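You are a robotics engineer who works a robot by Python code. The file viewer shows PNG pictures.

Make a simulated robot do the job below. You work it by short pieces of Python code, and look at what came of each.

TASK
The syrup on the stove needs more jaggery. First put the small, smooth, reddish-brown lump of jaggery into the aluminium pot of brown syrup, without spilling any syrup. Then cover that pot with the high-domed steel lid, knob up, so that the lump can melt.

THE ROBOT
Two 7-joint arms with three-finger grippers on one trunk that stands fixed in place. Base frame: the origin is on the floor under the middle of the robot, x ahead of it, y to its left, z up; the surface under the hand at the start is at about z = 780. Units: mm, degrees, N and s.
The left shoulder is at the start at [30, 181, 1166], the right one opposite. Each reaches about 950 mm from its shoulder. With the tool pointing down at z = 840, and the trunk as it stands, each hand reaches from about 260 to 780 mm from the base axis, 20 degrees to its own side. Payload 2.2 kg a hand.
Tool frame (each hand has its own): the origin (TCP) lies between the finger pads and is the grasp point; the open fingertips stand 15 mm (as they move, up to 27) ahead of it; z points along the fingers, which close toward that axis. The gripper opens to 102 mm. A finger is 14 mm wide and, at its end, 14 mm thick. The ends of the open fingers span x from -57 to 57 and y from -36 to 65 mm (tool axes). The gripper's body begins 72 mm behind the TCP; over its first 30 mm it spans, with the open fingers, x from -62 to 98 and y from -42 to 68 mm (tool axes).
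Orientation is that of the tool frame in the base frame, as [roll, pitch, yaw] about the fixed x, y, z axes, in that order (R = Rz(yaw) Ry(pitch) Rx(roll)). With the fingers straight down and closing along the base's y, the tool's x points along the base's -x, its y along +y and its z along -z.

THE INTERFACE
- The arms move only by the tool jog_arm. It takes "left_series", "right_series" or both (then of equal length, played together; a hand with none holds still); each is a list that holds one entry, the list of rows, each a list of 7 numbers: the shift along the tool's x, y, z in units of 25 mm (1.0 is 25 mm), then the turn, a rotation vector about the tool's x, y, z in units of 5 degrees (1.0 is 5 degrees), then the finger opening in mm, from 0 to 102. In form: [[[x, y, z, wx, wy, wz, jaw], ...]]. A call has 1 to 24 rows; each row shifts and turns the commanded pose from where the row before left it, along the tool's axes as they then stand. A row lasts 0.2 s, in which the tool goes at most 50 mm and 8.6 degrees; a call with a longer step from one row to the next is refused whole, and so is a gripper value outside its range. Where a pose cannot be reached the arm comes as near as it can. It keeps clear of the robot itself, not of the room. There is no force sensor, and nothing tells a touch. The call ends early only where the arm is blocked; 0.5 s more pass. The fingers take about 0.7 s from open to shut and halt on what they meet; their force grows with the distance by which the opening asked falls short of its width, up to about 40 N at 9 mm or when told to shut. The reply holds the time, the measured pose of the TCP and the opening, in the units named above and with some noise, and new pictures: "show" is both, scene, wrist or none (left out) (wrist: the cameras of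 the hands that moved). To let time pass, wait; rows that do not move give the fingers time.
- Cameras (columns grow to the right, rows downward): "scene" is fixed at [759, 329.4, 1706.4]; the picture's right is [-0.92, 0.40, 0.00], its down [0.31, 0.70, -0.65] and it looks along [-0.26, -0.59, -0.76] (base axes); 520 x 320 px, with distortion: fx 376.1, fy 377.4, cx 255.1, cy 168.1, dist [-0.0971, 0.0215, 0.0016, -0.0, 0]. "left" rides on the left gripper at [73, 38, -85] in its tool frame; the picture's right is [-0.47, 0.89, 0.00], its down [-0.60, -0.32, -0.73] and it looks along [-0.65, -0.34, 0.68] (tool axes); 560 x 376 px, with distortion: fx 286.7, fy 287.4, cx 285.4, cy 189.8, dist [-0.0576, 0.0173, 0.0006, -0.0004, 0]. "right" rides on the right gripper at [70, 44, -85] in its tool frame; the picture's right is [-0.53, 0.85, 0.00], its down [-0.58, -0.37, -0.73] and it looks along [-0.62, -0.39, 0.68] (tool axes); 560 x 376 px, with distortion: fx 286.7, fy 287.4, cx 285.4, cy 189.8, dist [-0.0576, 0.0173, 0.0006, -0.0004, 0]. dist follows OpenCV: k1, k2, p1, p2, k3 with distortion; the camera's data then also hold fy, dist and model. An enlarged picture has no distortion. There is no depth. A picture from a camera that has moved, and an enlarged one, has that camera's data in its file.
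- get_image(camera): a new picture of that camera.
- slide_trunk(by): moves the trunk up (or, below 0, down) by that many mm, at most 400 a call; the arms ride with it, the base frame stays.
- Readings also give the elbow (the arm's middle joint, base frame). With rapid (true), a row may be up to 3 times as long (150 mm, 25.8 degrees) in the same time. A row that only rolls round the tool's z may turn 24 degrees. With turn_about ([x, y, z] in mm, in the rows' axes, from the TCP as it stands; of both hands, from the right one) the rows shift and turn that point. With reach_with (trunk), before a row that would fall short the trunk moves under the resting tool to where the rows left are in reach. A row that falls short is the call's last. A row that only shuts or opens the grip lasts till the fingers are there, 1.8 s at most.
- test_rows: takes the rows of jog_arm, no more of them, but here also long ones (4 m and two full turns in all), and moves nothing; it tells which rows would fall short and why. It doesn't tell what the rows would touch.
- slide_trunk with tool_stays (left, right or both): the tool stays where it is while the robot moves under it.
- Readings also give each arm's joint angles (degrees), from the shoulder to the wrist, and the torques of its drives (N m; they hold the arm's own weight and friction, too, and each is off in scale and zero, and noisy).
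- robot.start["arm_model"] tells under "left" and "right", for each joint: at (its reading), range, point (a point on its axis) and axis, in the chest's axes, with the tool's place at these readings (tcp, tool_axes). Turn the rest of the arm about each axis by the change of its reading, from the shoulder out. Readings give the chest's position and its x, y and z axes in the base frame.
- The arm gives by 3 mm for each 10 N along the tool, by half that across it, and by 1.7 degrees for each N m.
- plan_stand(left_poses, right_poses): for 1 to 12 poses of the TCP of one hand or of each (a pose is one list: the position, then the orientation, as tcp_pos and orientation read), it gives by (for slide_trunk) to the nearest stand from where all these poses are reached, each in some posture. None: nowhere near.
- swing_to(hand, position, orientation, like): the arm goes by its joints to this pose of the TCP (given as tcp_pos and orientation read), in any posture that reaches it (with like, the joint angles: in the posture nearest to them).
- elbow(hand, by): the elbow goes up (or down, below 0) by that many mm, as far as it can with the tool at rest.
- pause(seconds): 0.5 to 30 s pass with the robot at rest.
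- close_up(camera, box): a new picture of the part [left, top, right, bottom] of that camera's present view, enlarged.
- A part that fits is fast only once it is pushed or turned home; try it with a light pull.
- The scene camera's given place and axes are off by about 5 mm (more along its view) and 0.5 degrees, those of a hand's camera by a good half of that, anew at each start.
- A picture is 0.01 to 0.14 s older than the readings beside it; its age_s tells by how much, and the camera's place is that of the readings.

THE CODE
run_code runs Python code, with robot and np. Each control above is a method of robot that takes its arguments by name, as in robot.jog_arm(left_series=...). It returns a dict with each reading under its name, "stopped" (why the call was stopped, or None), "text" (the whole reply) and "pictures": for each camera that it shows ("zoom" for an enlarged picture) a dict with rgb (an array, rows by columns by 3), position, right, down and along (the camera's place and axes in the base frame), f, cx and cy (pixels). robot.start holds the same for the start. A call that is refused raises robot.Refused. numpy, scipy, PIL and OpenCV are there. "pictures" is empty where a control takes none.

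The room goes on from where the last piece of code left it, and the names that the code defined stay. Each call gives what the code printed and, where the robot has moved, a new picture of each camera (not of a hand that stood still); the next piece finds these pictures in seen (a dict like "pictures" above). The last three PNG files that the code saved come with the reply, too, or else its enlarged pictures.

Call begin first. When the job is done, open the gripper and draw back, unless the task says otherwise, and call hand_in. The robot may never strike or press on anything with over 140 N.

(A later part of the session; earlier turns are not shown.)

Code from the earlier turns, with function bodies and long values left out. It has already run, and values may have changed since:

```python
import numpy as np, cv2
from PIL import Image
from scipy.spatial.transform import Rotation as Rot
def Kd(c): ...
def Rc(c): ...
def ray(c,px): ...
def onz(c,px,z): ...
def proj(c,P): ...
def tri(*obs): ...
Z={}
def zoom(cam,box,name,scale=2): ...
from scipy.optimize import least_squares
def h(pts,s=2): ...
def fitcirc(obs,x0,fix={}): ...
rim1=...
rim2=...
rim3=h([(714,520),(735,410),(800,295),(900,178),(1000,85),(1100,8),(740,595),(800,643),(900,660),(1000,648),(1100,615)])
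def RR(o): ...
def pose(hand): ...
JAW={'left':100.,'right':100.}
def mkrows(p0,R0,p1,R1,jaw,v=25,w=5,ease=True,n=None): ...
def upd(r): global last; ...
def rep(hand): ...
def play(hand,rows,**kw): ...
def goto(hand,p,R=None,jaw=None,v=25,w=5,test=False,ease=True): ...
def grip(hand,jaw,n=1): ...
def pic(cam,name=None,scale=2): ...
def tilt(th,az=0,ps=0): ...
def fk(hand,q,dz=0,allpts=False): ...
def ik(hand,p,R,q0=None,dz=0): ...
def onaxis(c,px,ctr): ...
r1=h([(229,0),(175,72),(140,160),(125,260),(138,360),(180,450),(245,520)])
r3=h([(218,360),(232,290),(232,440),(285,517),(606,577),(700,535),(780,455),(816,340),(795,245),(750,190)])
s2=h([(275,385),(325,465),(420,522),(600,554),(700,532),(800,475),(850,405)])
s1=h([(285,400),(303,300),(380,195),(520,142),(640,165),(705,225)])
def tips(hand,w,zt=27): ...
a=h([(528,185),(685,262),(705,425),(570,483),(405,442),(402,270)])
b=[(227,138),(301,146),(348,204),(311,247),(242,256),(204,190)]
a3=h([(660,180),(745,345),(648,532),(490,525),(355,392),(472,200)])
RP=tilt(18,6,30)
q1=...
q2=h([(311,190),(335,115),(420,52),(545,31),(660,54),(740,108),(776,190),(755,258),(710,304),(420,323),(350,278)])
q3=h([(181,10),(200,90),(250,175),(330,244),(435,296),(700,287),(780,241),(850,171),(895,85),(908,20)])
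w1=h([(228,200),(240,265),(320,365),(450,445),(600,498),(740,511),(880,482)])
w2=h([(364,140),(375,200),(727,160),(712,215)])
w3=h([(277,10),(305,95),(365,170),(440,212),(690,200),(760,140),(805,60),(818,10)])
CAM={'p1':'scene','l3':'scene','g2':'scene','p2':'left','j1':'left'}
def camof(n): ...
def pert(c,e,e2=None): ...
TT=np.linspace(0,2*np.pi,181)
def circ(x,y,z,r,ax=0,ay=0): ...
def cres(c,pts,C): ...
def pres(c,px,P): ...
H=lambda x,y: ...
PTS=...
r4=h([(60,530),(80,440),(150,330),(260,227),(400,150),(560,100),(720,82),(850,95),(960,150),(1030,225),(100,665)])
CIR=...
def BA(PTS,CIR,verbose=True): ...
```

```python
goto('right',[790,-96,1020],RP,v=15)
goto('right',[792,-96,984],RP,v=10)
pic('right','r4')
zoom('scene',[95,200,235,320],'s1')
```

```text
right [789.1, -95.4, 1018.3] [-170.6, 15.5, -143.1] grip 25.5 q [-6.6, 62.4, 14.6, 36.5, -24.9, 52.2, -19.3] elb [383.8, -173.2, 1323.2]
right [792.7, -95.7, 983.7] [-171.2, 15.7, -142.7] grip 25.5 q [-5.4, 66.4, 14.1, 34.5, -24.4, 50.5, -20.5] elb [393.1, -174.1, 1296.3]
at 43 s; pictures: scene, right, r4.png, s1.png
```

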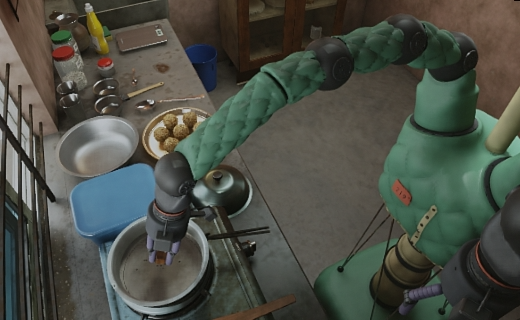

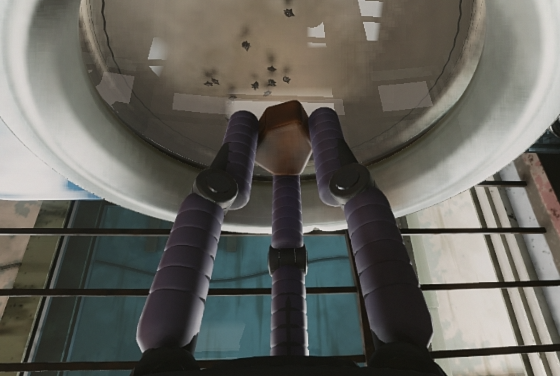

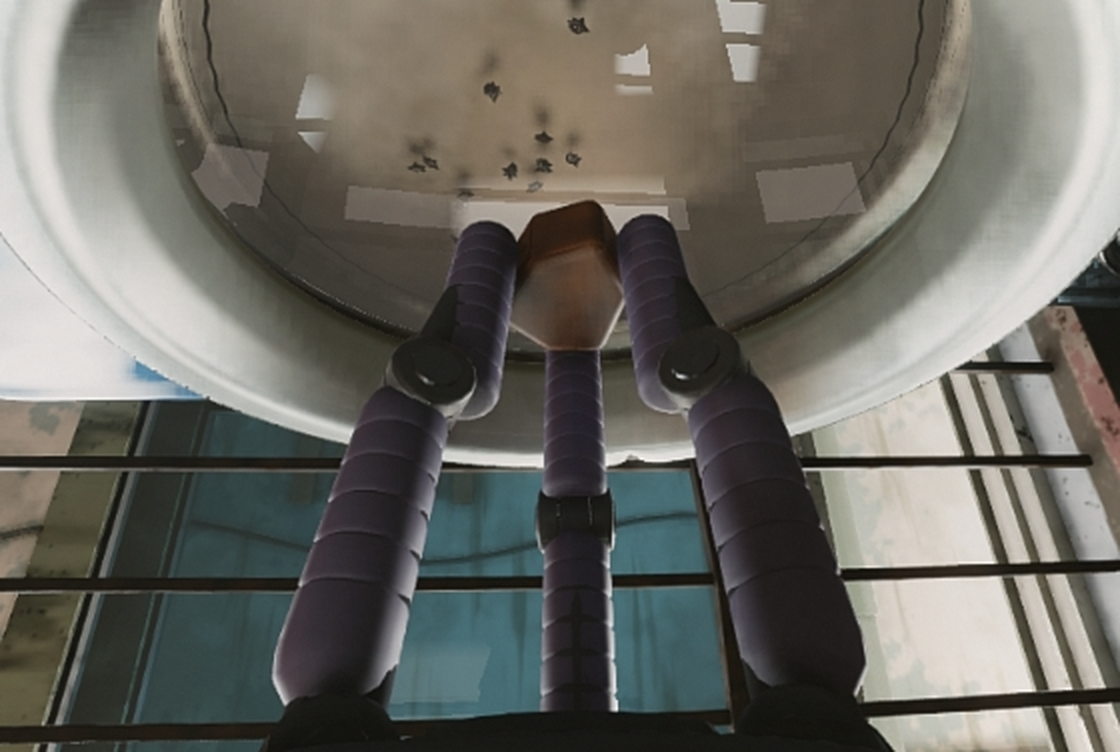

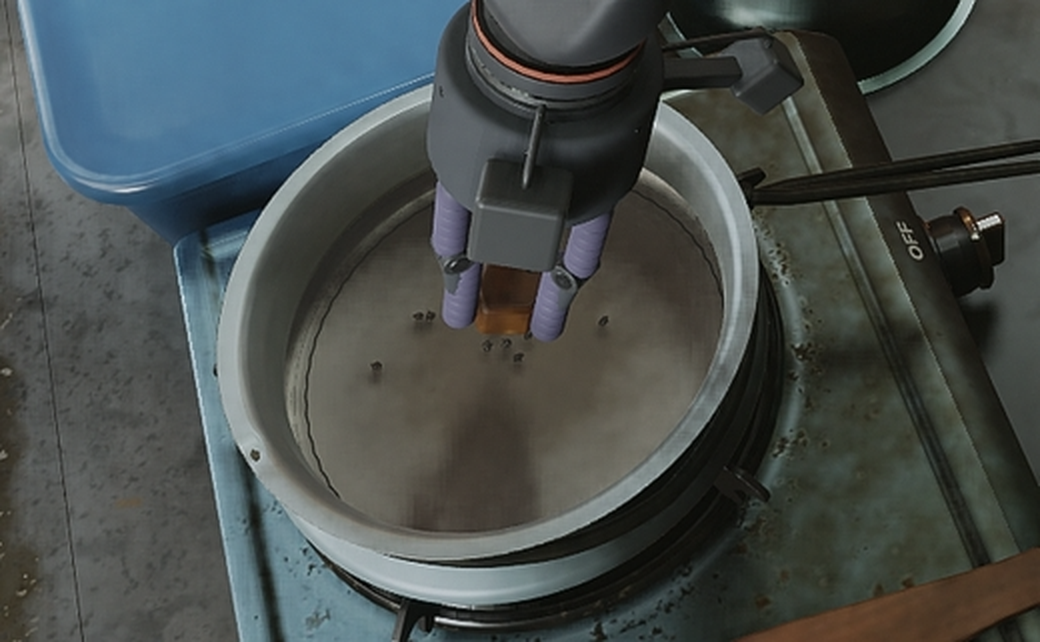

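```python
w4=h([(157,20),(168,130),(210,210),(290,285),(400,337),(525,360),(620,359),(750,325),(850,265),(930,185),(968,90),(971,20)])
q4=h([(10,245),(80,312),(200,392),(340,443),(520,465),(680,460),(800,434),(920,385),(1030,318),(1110,240)])
CIR['syr'][1].append(('r4',w4)); CIR['rim'][1].append(('r4',q4))
PTS['chip'].append(('r4',H(633,457))); PTS['speck2'].append(('r4',H(577,25))); PTS['speck3'].append(('r4',H(491,91)))
E,E2,P,C=BA(PTS,CIR)
zs=C['syr'][2]
goto('right',[793,-96,zs+37.5],RP,v=5)
print(tips('right',25.5))
zoom('right',[205,60,365,190],'k3')
```

```text
rms 0.5007432150272226 max 2.752741691006686
scene [-1.23   1.025 -3.754 -0.099 -0.225 -0.074]
left [-0.058 -2.654  0.735  0.124 -0.115 -0.035]
right [-0.976  0.219 -1.126 -0.022  0.06   0.221]
speck1 [ 865.055 -115.116  913.705]
speck2 [768.38  -96.352 912.7  ]
speck3 [ 786.111 -116.585  913.416]
chip [908.92  -64.591 969.593]
knob [ 589.531 -342.321  866.409]
v0 [498.702  11.01  799.66 ]
v1 [507.051  23.883 799.256]
v2 [525.359  26.226 798.644]
v3 [530.994  14.172 799.191]
v4 [525.944  -0.719 798.533]
v5 [507.448   0.056 798.449]
rim [806.91  -96.286 971.162 110.574   0.003   0.   ]
syr [808.021 -96.527 930.773  95.811  -0.001  -0.   ]
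lid [ 589.839 -342.746  781.223  100.036    0.      -0.   ]
right [792.7, -96.7, 969.4] [-170.7, 15.1, -142.7] grip 25.5 q [-5.2, 68.2, 13.8, 33.6, -25.1, 50.1, -20.2] elb [392.0, -171.1, 1290.2]
[[ 789.716  -79.957  940.593]
 [ 819.576  -93.962  949.671]
 [ 793.304 -113.976  940.76 ]]
at 44 s; pictures: scene, right, k3.png
```

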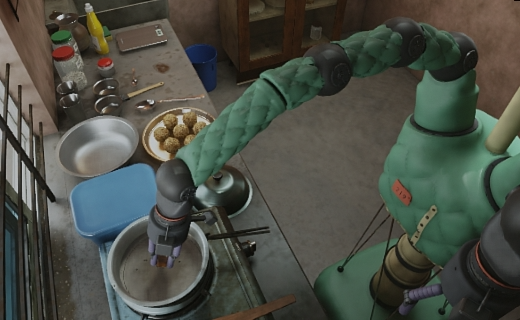

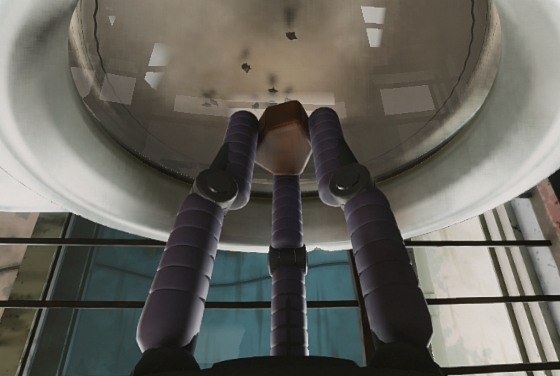

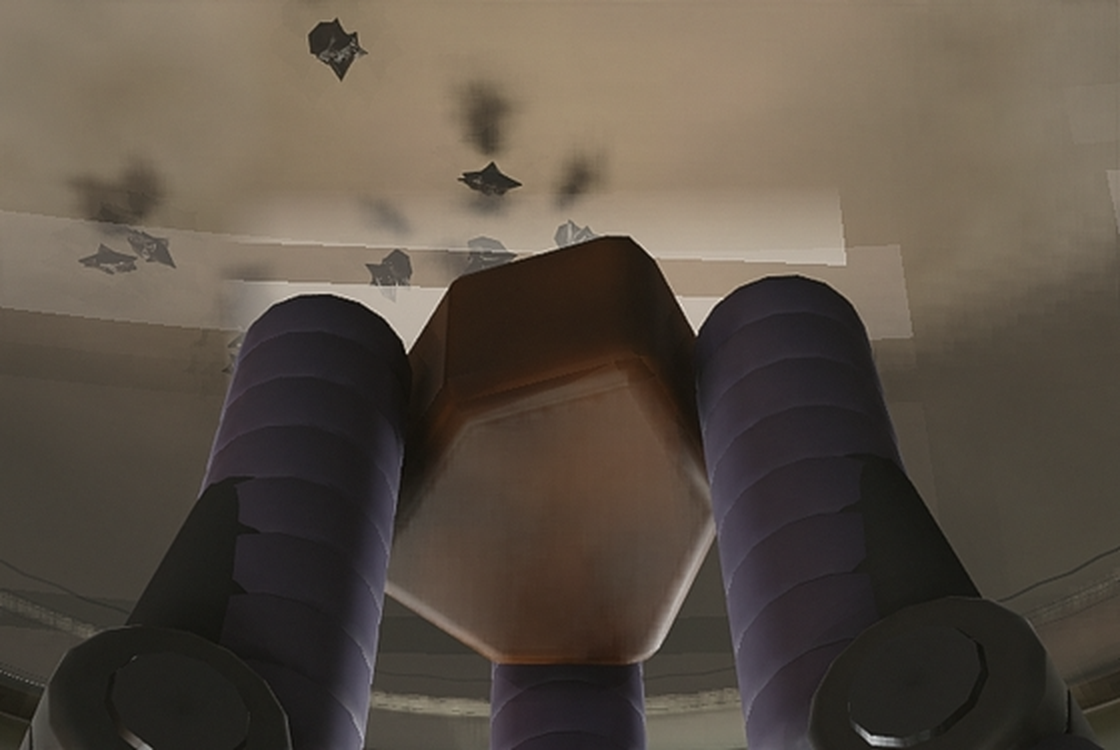

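```python
play('right',mkrows(*pose('right'),pose('right')[0]+[0,0,-2.5],pose('right')[1],21.,n=2)); rep('right')
JAW['right']=38.
play('right',[[0,0,0,0,0,0,j] for j in (26,30,34,38,38,38)]); rep('right')
upd(robot.pause(seconds=1))
pic('right','k4')
goto('right',[770,-96,1060],RP,v=15)
zoom('scene',[95,200,235,320],'s1')
```

```text
right [793.2, -95.6, 967.3] [-170.8, 15.1, -142.8] grip 25.5 q [-5.1, 68.6, 13.7, 33.4, -25.1, 50.2, -20.3] elb [390.7, -169.5, 1289.2]
right [792.3, -96.3, 966.7] [-170.6, 15.5, -142.7] grip 36.5 q [-5.0, 68.0, 14.2, 33.8, -25.2, 49.3, -20.2] elb [395.2, -173.5, 1286.0]
right [771.7, -96.6, 1059.2] [-170.6, 15.5, -142.6] grip 36.5 q [-7.8, 54.3, 17.1, 42.8, -25.2, 52.1, -18.3] elb [367.4, -184.3, 1363.8]
at 50 s; pictures: scene, right, k4.png, s1.png
```

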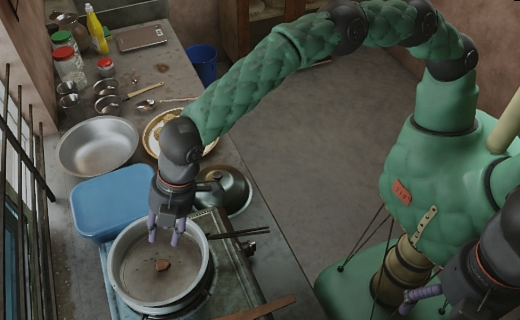

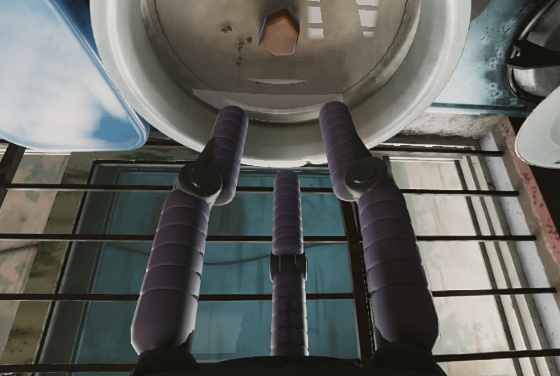

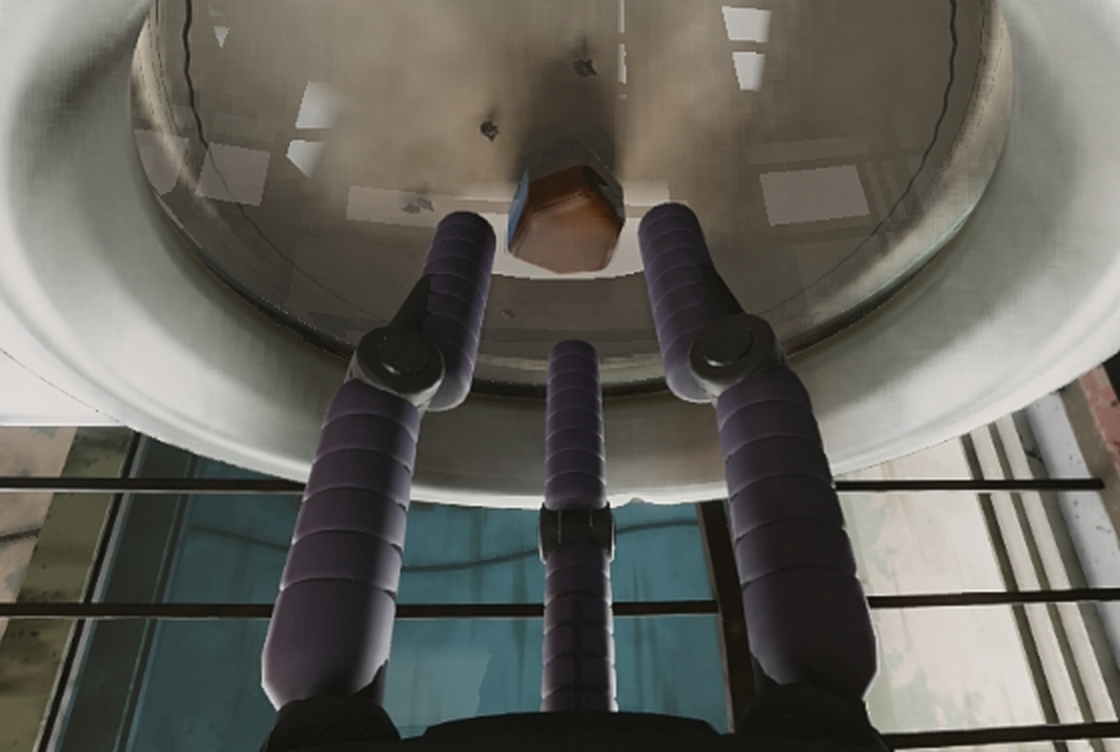

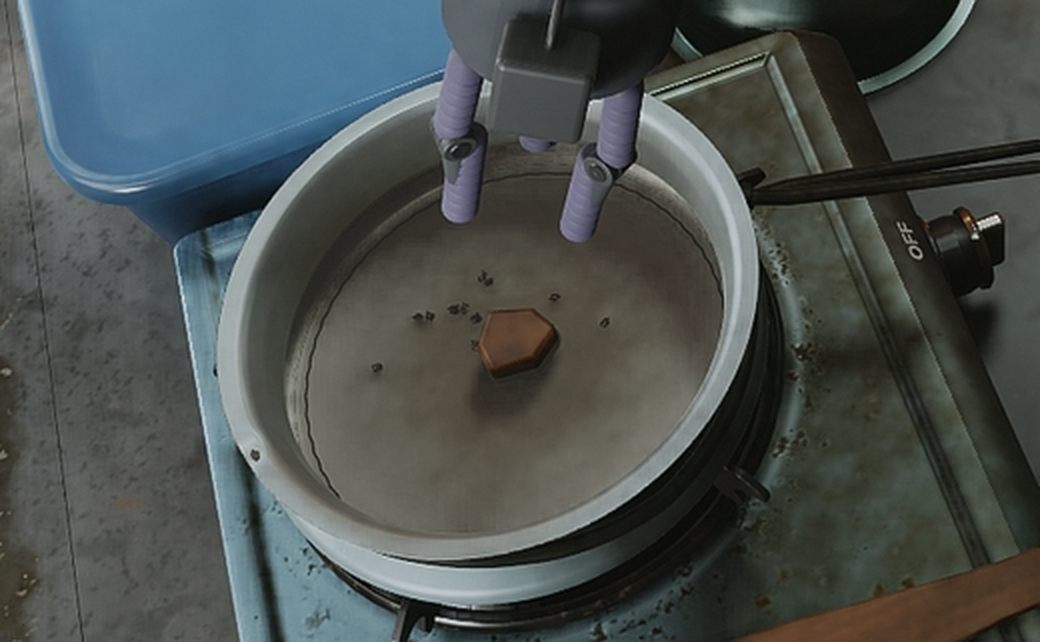

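```python
for th in (16,18):
    for z in (1062,1110):
        print(th,z); goto('right',[803,-96,z],tilt(th,6,30),test=True)
        print(ik('right',np.array([803,-96,z]),tilt(th,6,30)))
goto('right',[640,-200,1080],tilt(18,0,30),jaw=52,v=30)
RG=tilt(18,-8,30)
zt=RG.apply([0,0,1]); KC=np.array([589.5,-342.4,860.4]); PG=KC-18.5*zt; print(PG)
goto('right',PG-zt*50+[0,0,10],RG,v=25)
c=pic('right'); px=proj(c,[[589.5,-342.4,862]])[0]; print(px)
zoom('right',[px[0]-60,max(0,px[1]-40),px[0]+60,max(0,px[1]-40)+80],'l5',2)
```

```text
16 1062
every row is in reach
(array([ -7.,  73.,   3.,  27., -22.,  65., -24.]), 0.0)
16 1110
every row is in reach
(array([ -9.,  74.,  -2.,  24., -21.,  71., -26.]), 0.0)
18 1062
every row is in reach
(array([ -7.,  68.,   7.,  30., -22.,  60., -23.]), 0.0)
18 1110
every row is in reach
(array([ -9.,  68.,   4.,  28., -22.,  66., -24.]), 0.0)
right [640.9, -200.9, 1081.7] [-171.0, 15.2, -148.9] grip 49.3 q [-1.1, 20.5, 32.6, 73.8, -32.1, 39.0, -9.2] elb [269.1, -266.9, 1466.2]
[ 583.839 -341.604  877.995]
right [565.8, -337.9, 932.5] [-170.8, 15.6, -156.9] grip 49.3 q [19.2, 18.5, 44.4, 78.0, -46.2, 19.7, -2.9] elb [260.0, -332.6, 1409.7]
[278.55  90.36]
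at 55 s; pictures: scene, right, l5.png
```

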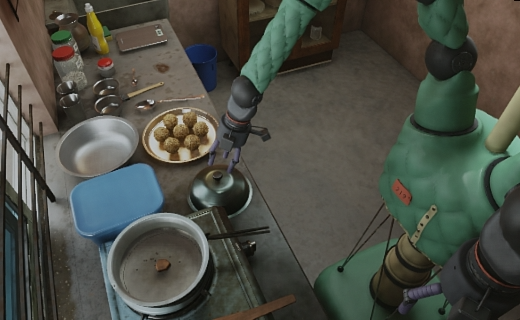

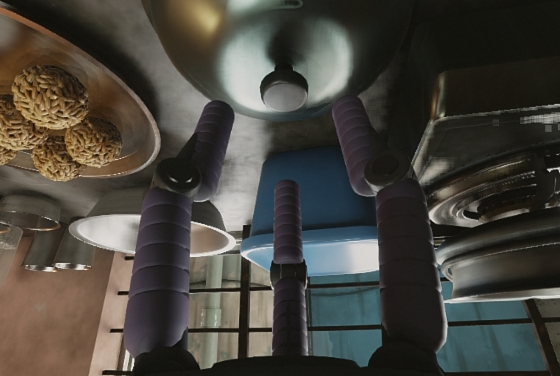

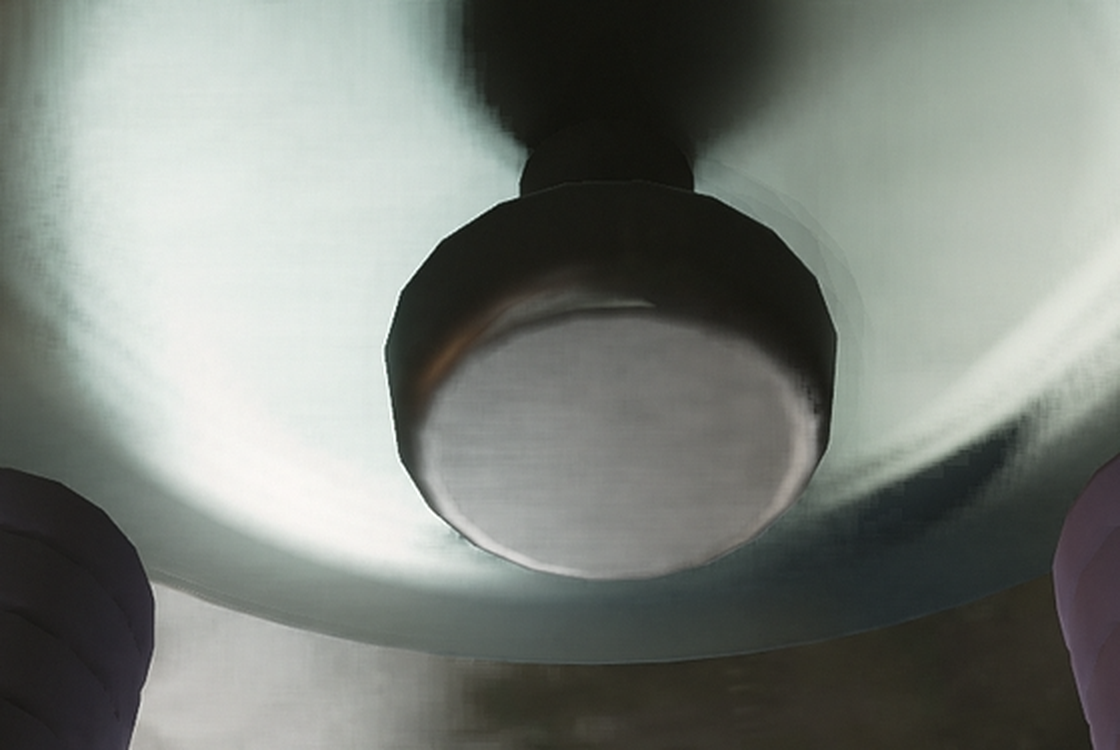

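```python
PTS['knob'].append(('l5',H(613,443)))
E,E2,P,C=BA(PTS,CIR,False); print(P['knob'],C['lid'],C['rim'])
print(onz(pert(Z['l5'],E['right']),H(613,443),P['knob'][2]))
RG=tilt(17,-8,30); zt=RG.apply([0,0,1])
KC=P['knob']-[0,0,6]; PG=KC-18.5*zt; print(PG)
goto('right',PG-zt*14,RG,v=10)
upd(robot.pause(seconds=0.5)); rep('right')
zoom('right',[205,70,365,200],'l6',2)
zoom('scene',[185,140,255,195],'l7',2); CAM['l7']='scene'
```

```text
[ 589.352 -341.056  866.171] [ 589.429 -341.91   780.832   99.942    0.      -0.   ] [806.296 -96.083 970.76  110.522   0.003   0.   ]
[ 590.008 -339.651  866.171]
[ 583.996 -340.303  877.862]
right [580.8, -339.6, 893.3] [-171.2, 14.5, -156.8] grip 49.3 q [20.1, 25.6, 44.2, 72.2, -47.3, 19.5, -2.6] elb [284.6, -335.8, 1378.4]
right [580.8, -339.6, 893.2] [-171.2, 14.5, -156.8] grip 49.3 q [20.1, 25.5, 44.2, 72.2, -47.3, 19.5, -2.6] elb [284.6, -335.8, 1378.4]
at 58 s; pictures: scene, right, l6.png, l7.png
```

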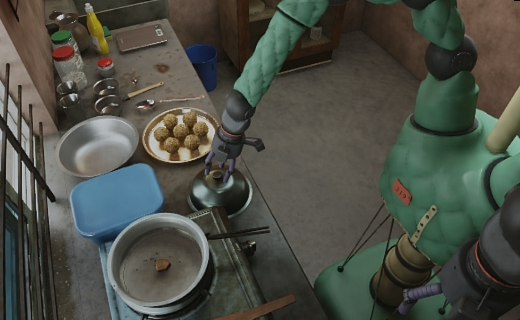

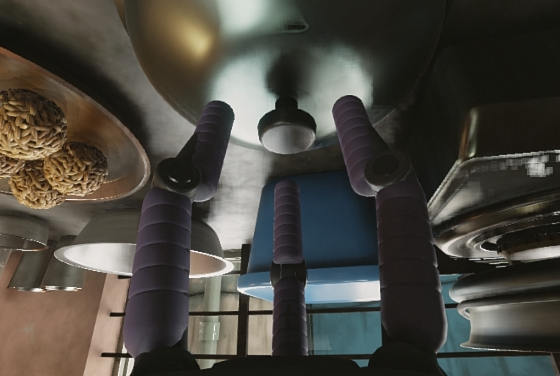

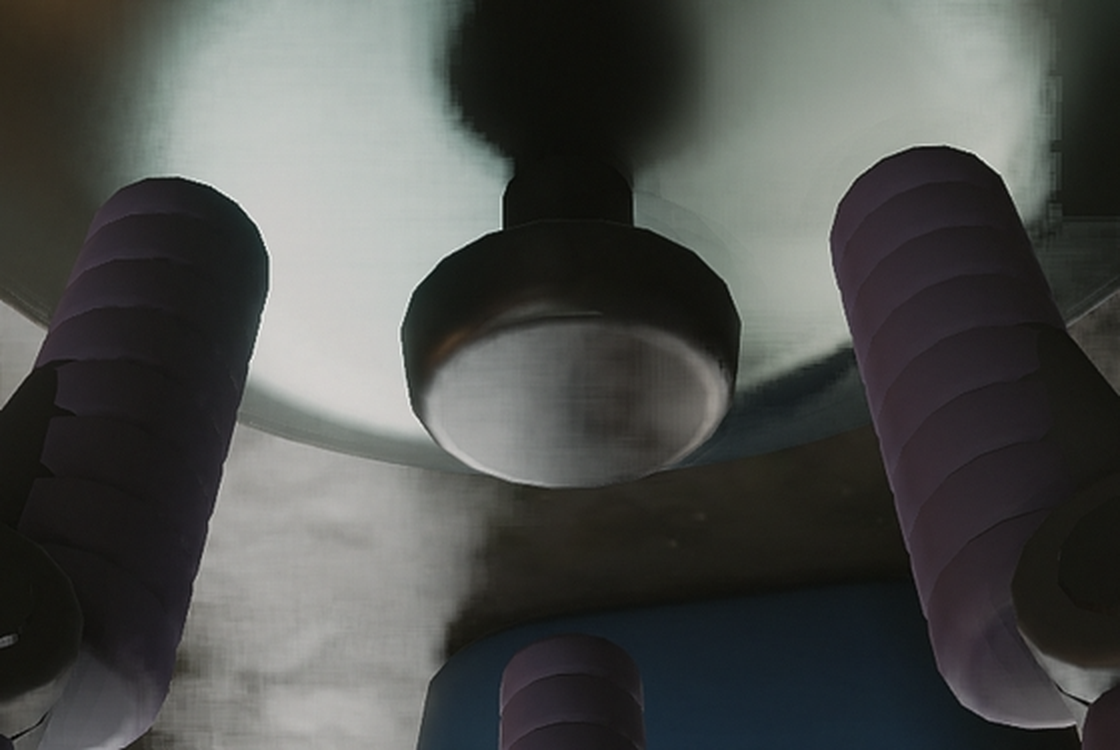

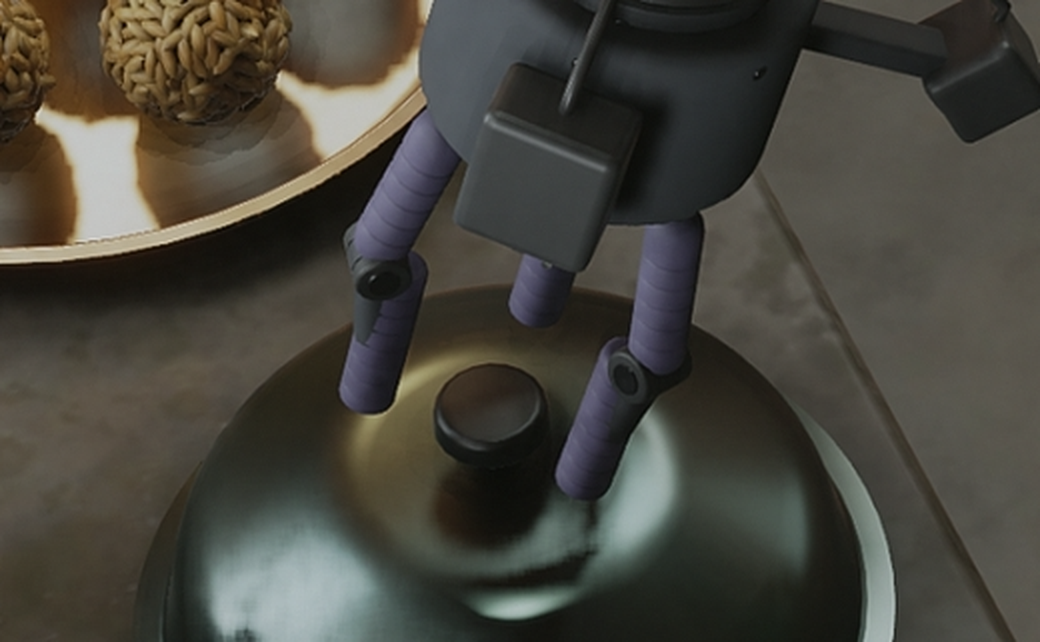

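```python
p,R=pose('right')
c6=pert(Z['l6'],E['right']); c7=pert(Z['l7'],E['scene'])
k=tri((c6,H(572,403)),(c7,H(492,401))); print(k, R.inv().apply(k[0]-p))
print('tips l7',proj(c7,tips('right',49.3,26))*2+.5); print('tips l6',proj(c6,tips('right',49.3,26))*2+.5)
print(onz(c6,H(572,403),866.2))
def overlay(name,c,curves,out,scale=2):
    im=np.array(Image.fromarray(Z[name]['rgb']).resize((Z[name]['rgb'].shape[1]*scale,Z[name]['rgb'].shape[0]*scale),Image.LANCZOS))
    for cv,col in curves:
        q=(proj(c,cv)+.5)*scale-.5
        cv2.polylines(im,[np.round(q*8).astype(np.int32)],False,col,1,cv2.LINE_AA,3)
    Image.fromarray(im).save(out)
def tipcircs(w,zt): 
    p,R=pose('right'); return [(p+R.apply(circ((w/2+7)*np.cos(a),(w/2+7)*np.sin(a),zt,7)),(0,255,0)) for a in np.radians([90,210,330])]
kk=k[0]
cur=tipcircs(49.3,25)+[(circ(kk[0],kk[1],kk[2],12.5),(255,0,0)),(circ(kk[0],kk[1],kk[2]-8,14.5),(255,255,0)),(circ(kk[0],kk[1],kk[2]-22.5,6),(0,255,255))]
overlay('l6',c6,cur,'a.png'); overlay('l7',c7,cur,'b.png')
```

```text
(array([ 589.3, -341.8,  866.6]), [0.4, 0.4]) [-0.065 -1.102 27.99 ]
tips l7 [[581.188 479.826]
 [371.546 399.204]
 [533.787 314.779]]
tips l6 [[939.535 226.529]
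 [597.618 667.382]
 [225.907 255.249]]
[ 590.353 -342.34   866.2  ]
at 58 s; pictures: a.png, b.png
```

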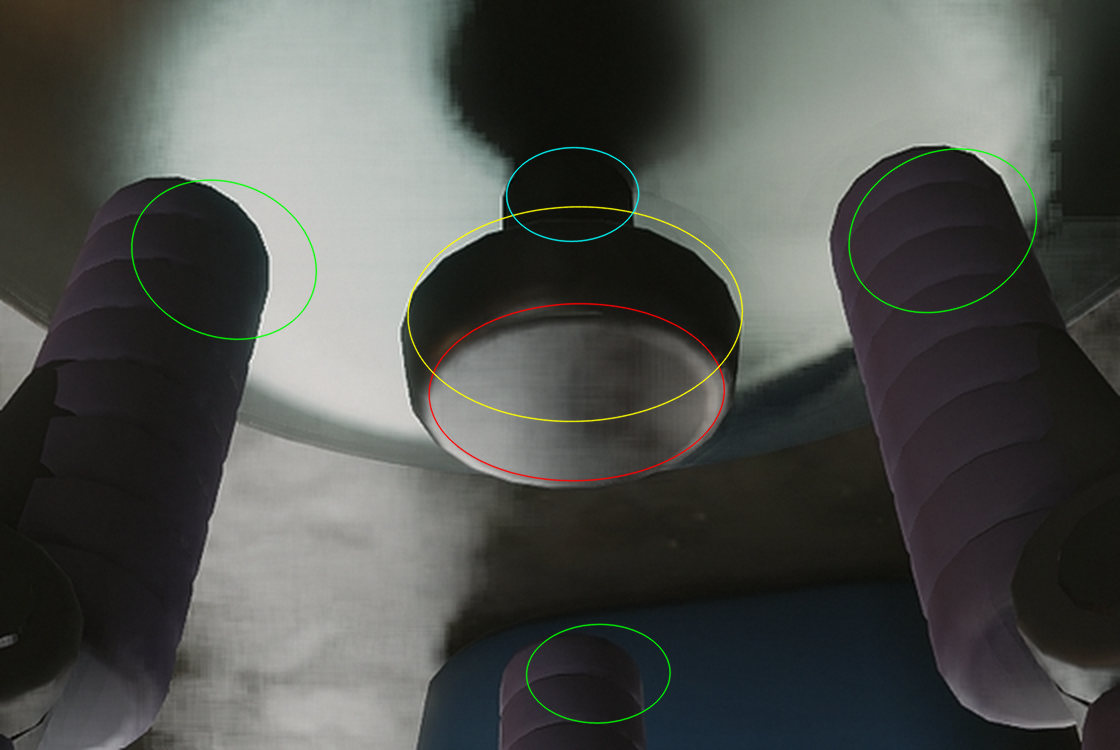

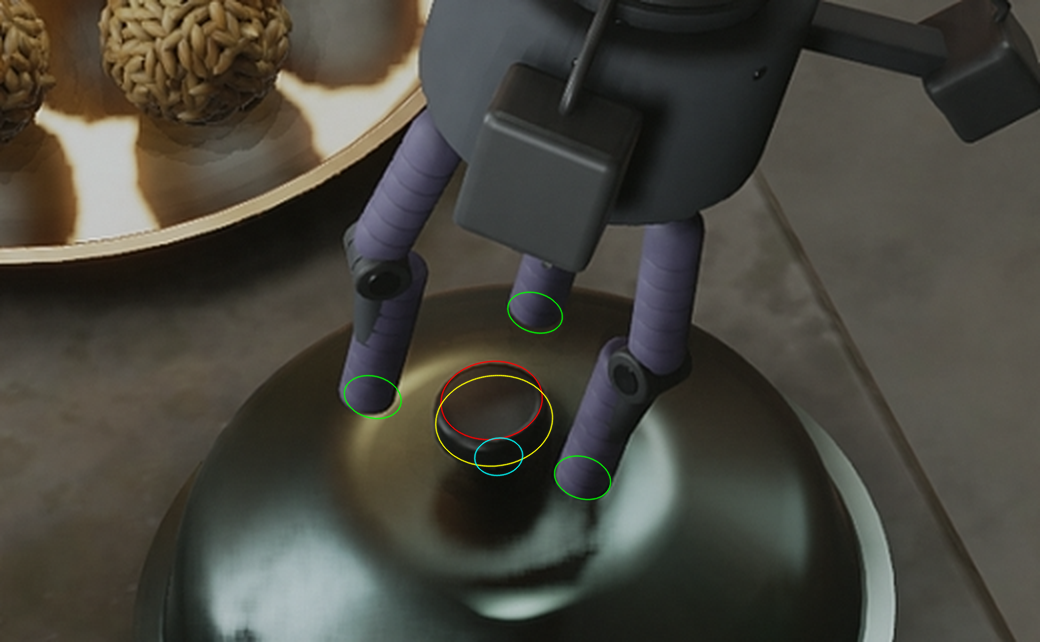

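```python
goto('right',[584.3,-339.8,877.8],RG,jaw=44,v=5)
zoom('right',[205,70,365,200],'l8',2)
JAW['right']=0.
play('right',[[0,0,0,0,0,0,j] for j in (38,33,29,24,15,0,0)]); rep('right')
pic('right','l9')
zoom('scene',[175,150,265,225],'l10',2)
```

```text
right [584.4, -339.2, 879.6] [-171.5, 14.9, -157.0] grip 41.1 q [20.6, 28.0, 44.0, 70.6, -47.1, 18.7, -2.9] elb [290.0, -336.6, 1365.9]
right [584.5, -338.6, 878.0] [-171.4, 14.8, -157.0] grip 25.2 q [20.7, 28.1, 43.9, 70.5, -47.2, 18.8, -3.0] elb [290.0, -336.6, 1365.9]
at 64 s; pictures: scene, right, l8.png, l9.png, l10.png
```

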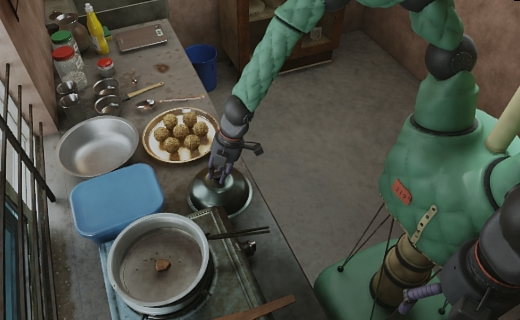

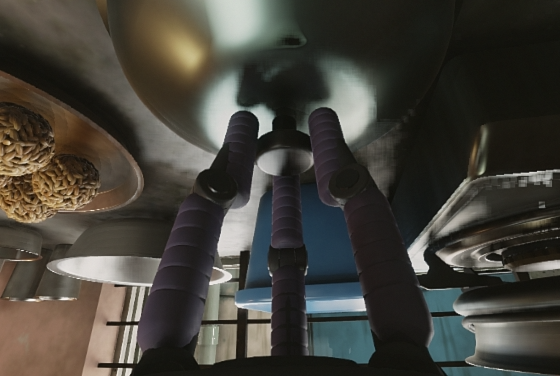

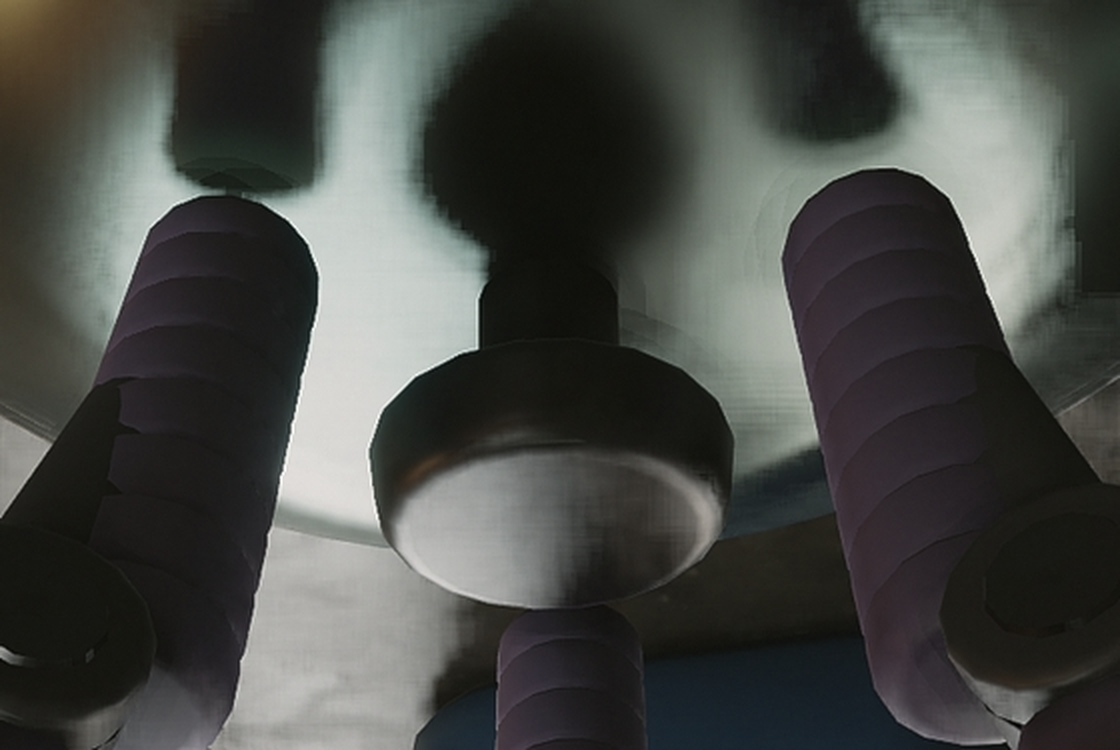

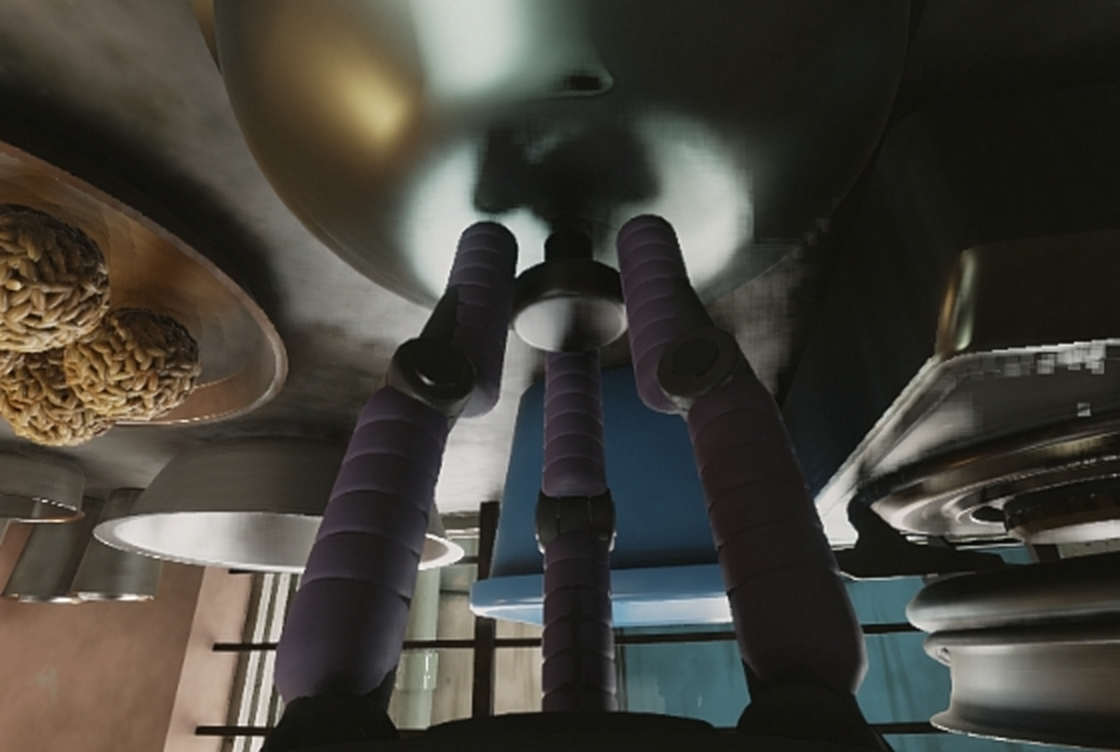

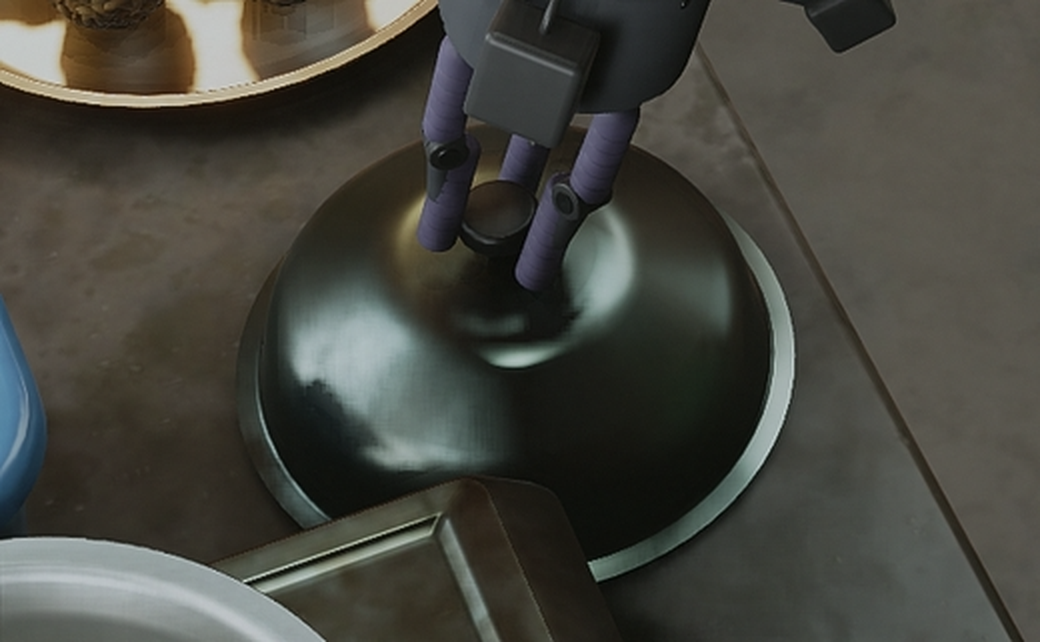

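```python
GP,GR=pose('right')
goto('right',GP+[0,0,25],GR,v=6)
upd(robot.pause(seconds=1.5)); rep('right')
pic('right','l11')
zoom('scene',[175,145,265,220],'l12',2)
```

```text
right [585.4, -337.9, 902.1] [-171.3, 14.7, -157.0] grip 0.2 q [19.6, 25.7, 42.5, 72.8, -45.1, 20.4, -4.4] elb [282.7, -334.6, 1383.0]
right [585.3, -337.9, 902.0] [-171.3, 14.7, -157.0] grip 0.2 q [19.6, 25.7, 42.6, 72.8, -45.1, 20.4, -4.4] elb [282.7, -334.6, 1383.0]
at 68 s; pictures: scene, right, l11.png, l12.png
```

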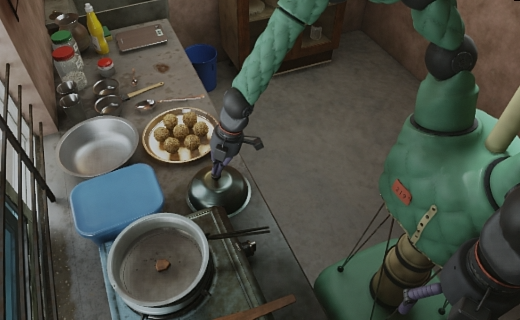

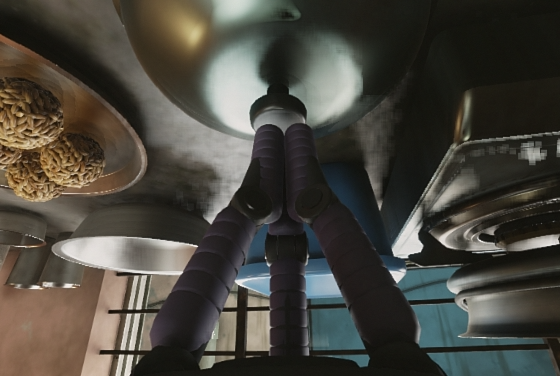

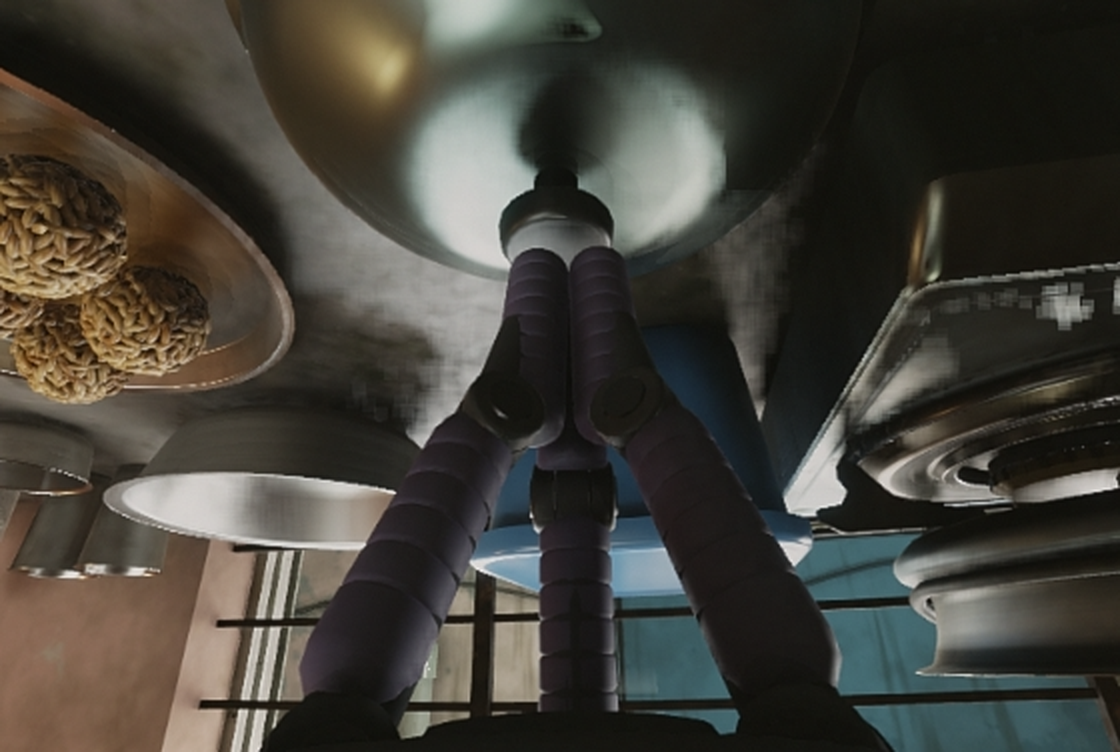

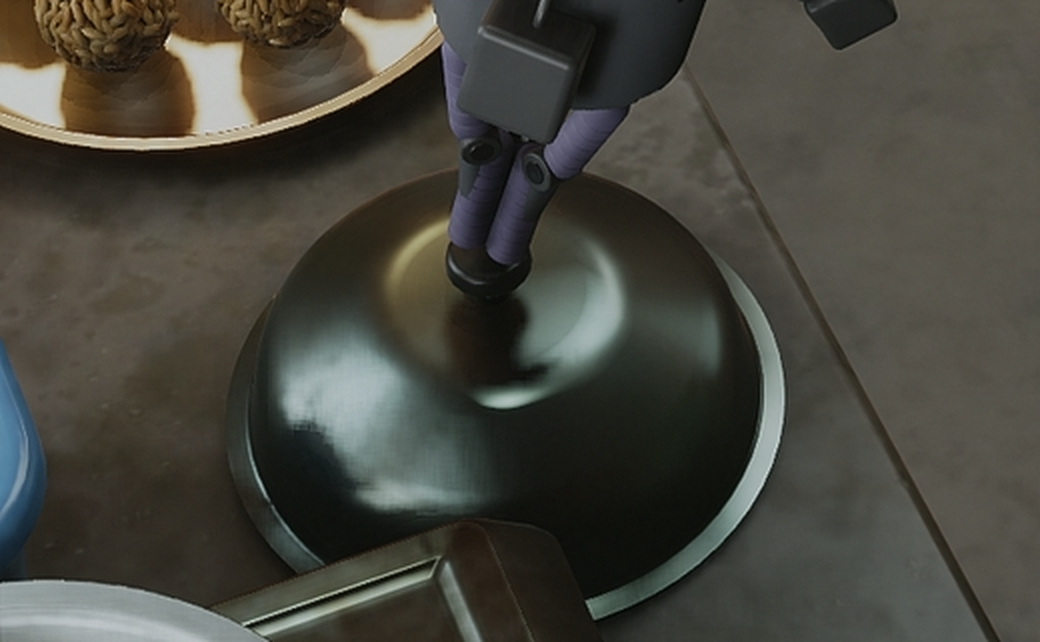

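```python
goto('right',pose('right')[0]+[-2,0,8],GR,jaw=0,v=6)
grip('right',46,2)
zoom('right',[205,50,365,180],'m1',2)
zoom('scene',[185,140,255,195],'m2',2); CAM['m2']='scene'
for th in (11,12,13,14,15):
    x=806.3-16*np.sin(np.radians(th))
    for z in (1063,1085):
        print(th,z,end=' '); goto('right',[x,-96.5,z],tilt(th,6,30),test=True)
    print(ik('right',np.array([x,-96.5,1063]),tilt(th,6,30),dz=60))
```

```text
right [582.5, -338.2, 911.9] [-171.3, 14.7, -157.0] grip 0.2 q [19.3, 24.4, 42.4, 74.0, -44.6, 20.7, -4.7] elb [279.1, -336.6, 1390.0]
right [583.1, -339.0, 910.4] [-171.4, 15.2, -157.0] grip 44.4 q [19.6, 24.1, 42.6, 74.2, -44.7, 19.9, -4.7] elb [276.9, -338.0, 1387.1]
11 1063 right hand would fall short: row 22 (row 22: the arm is stretched; short by 11.0 mm and 0.0 degrees; no clear posture reaches the last pose from here; it does with the tool turned by [17.0, -24.0, 3.0] degrees about the base axes; with reach_with the robot looks for a place from which the rows are in reach)
11 1085 right hand would fall short: row 23 (row 23: the arm is stretched; short by 15.0 mm and 1.0 degrees; no clear posture reaches the last pose from here; it does with the tool turned by [17.0, -24.0, 3.0] degrees about the base axes; with reach_with the robot looks for a place from which the rows are in reach)
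(array([ -6.,  92., -11.,  18., -21.,  72., -28.]), 5.2)
12 1063 right hand would fall short: row 22 (row 22: the arm is stretched; short by 6.0 mm and 0.0 degrees; no clear posture reaches the last pose from here; it does with the tool turned by [17.0, -24.0, 3.0] degrees about the base axes; with reach_with the robot looks for a place from which the rows are in reach)
12 1085 right hand would fall short: row 23 (row 23: the arm is stretched; short by 10.0 mm and 0.0 degrees; no clear posture reaches the last pose from here; it does with the tool turned by [17.0, -24.0, 3.0] degrees about the base axes; with reach_with the robot looks for a place from which the rows are in reach)
(array([ -6.,  92., -11.,  18., -21.,  72., -27.]), 2.2)
13 1063 every row is in reach
13 1085 right hand would fall short: row 23 (row 23: the arm is stretched; short by 4.0 mm and 0.0 degrees; the last pose is in reach with the trunk moved by 50.0 mm; with reach_with the robot looks for a place from which the rows are in reach)
(array([ -6.,  87.,  -7.,  21., -21.,  69., -26.]), 0.1)
14 1063 every row is in reach
14 1085 every row is in reach
(array([ -6.,  81.,  -1.,  24., -22.,  65., -25.]), 0.0)
15 1063 every row is in reach
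15 1085 every row is in reach
(array([ -6.,  78.,   2.,  27., -22.,  62., -24.]), 0.0)
at 70 s; pictures: scene, right, m1.png, m2.png
```

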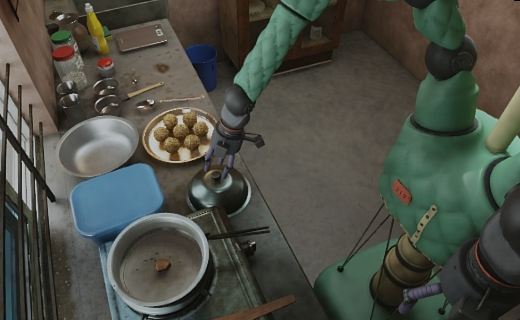

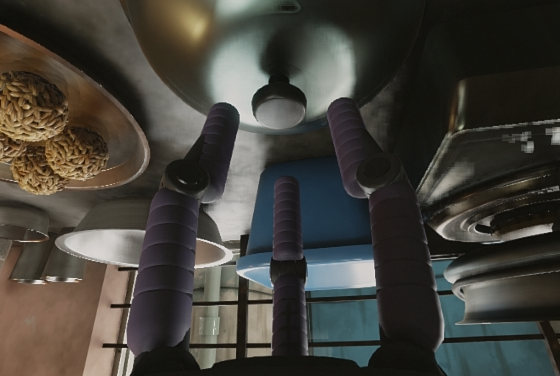

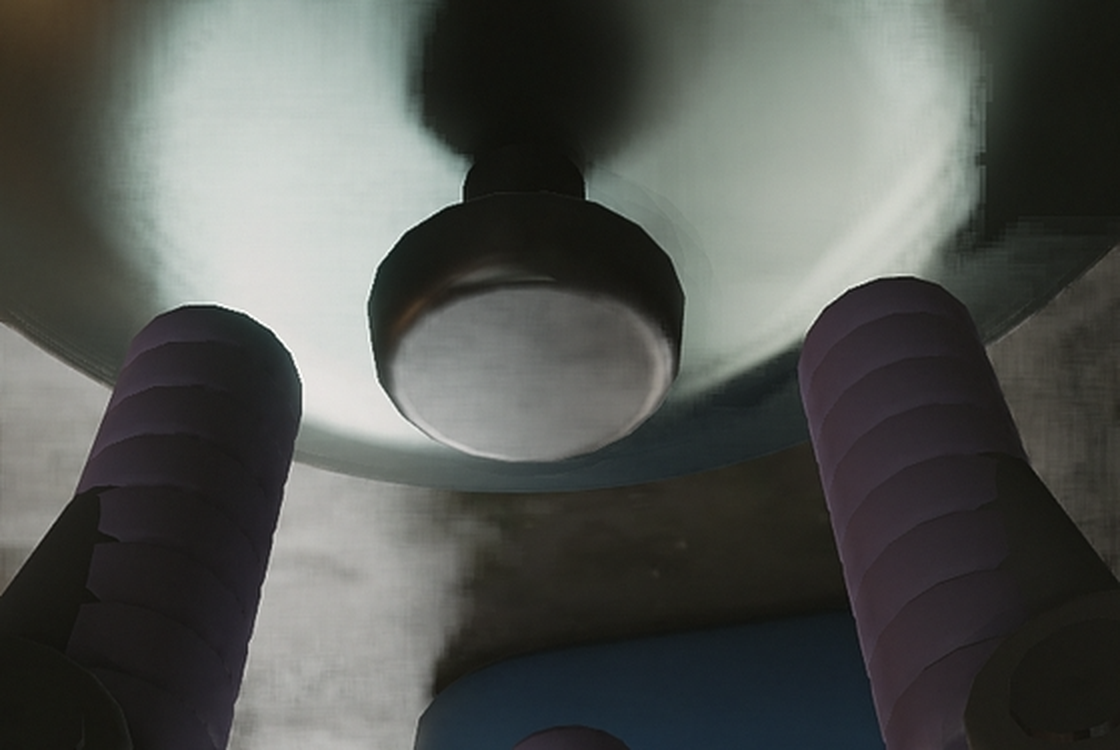

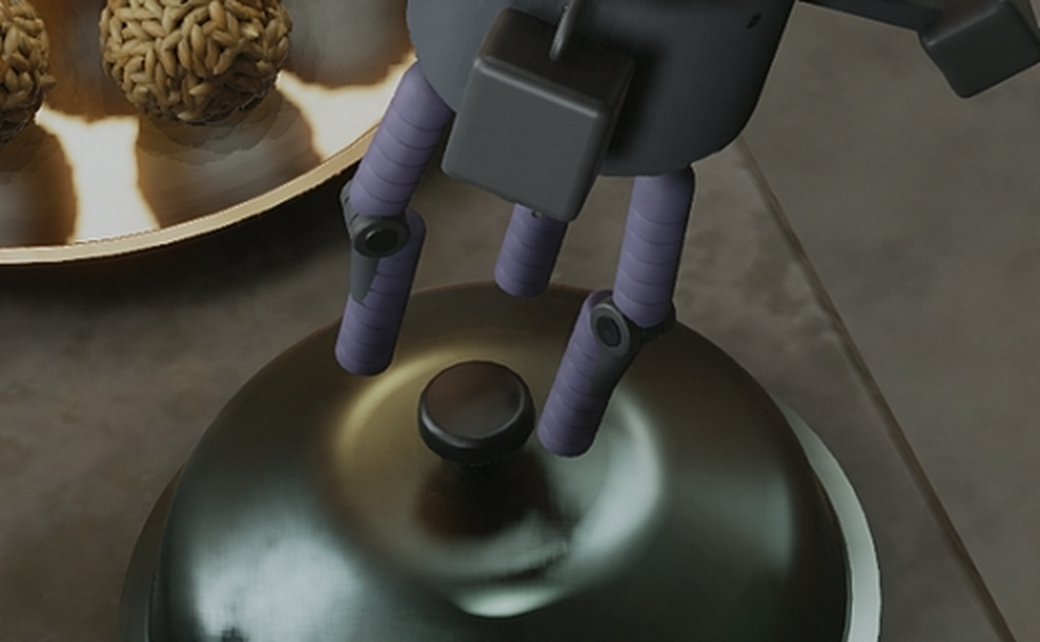

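```python
k=tri((pert(Z['m1'],E['right']),H(532,373)),(pert(Z['m2'],E['scene']),H(476,398))); print(k)
KT=k[0]+[0.5,1.5,0]; KT[2]=866.4
RG=tilt(14,-8,30); zt=RG.apply([0,0,1])
KC=KT-[0,0,6]; PG=KC-zt*((874.0-KC[2])/-zt[2]); print(PG)
goto('right',PG-zt*16,RG,jaw=40,v=6)
goto('right',PG,RG,jaw=40,v=4)
upd(robot.pause(seconds=.5)); rep('right')
zoom('right',[205,70,365,200],'m3',2)
zoom('scene',[185,140,255,195],'m4',2)
```

```text
(array([ 592.6, -343.1,  867. ]), [0.3, 0.3])
[ 589.742 -341.128  874.   ]
right [585.6, -339.2, 890.2] [-173.2, 12.1, -157.3] grip 37.2 q [19.9, 29.6, 39.3, 71.9, -40.7, 23.3, -8.8] elb [294.0, -339.3, 1374.3]
right [589.0, -341.8, 875.4] [-172.7, 11.9, -157.1] grip 37.8 q [20.2, 31.8, 39.7, 69.7, -42.4, 22.9, -7.6] elb [300.0, -338.9, 1361.4]
right [589.3, -342.1, 875.4] [-172.8, 11.9, -157.1] grip 37.8 q [20.2, 31.9, 39.5, 69.7, -42.0, 22.9, -8.0] elb [301.7, -340.1, 1359.7]
at 73 s; pictures: scene, right, m3.png, m4.png
```

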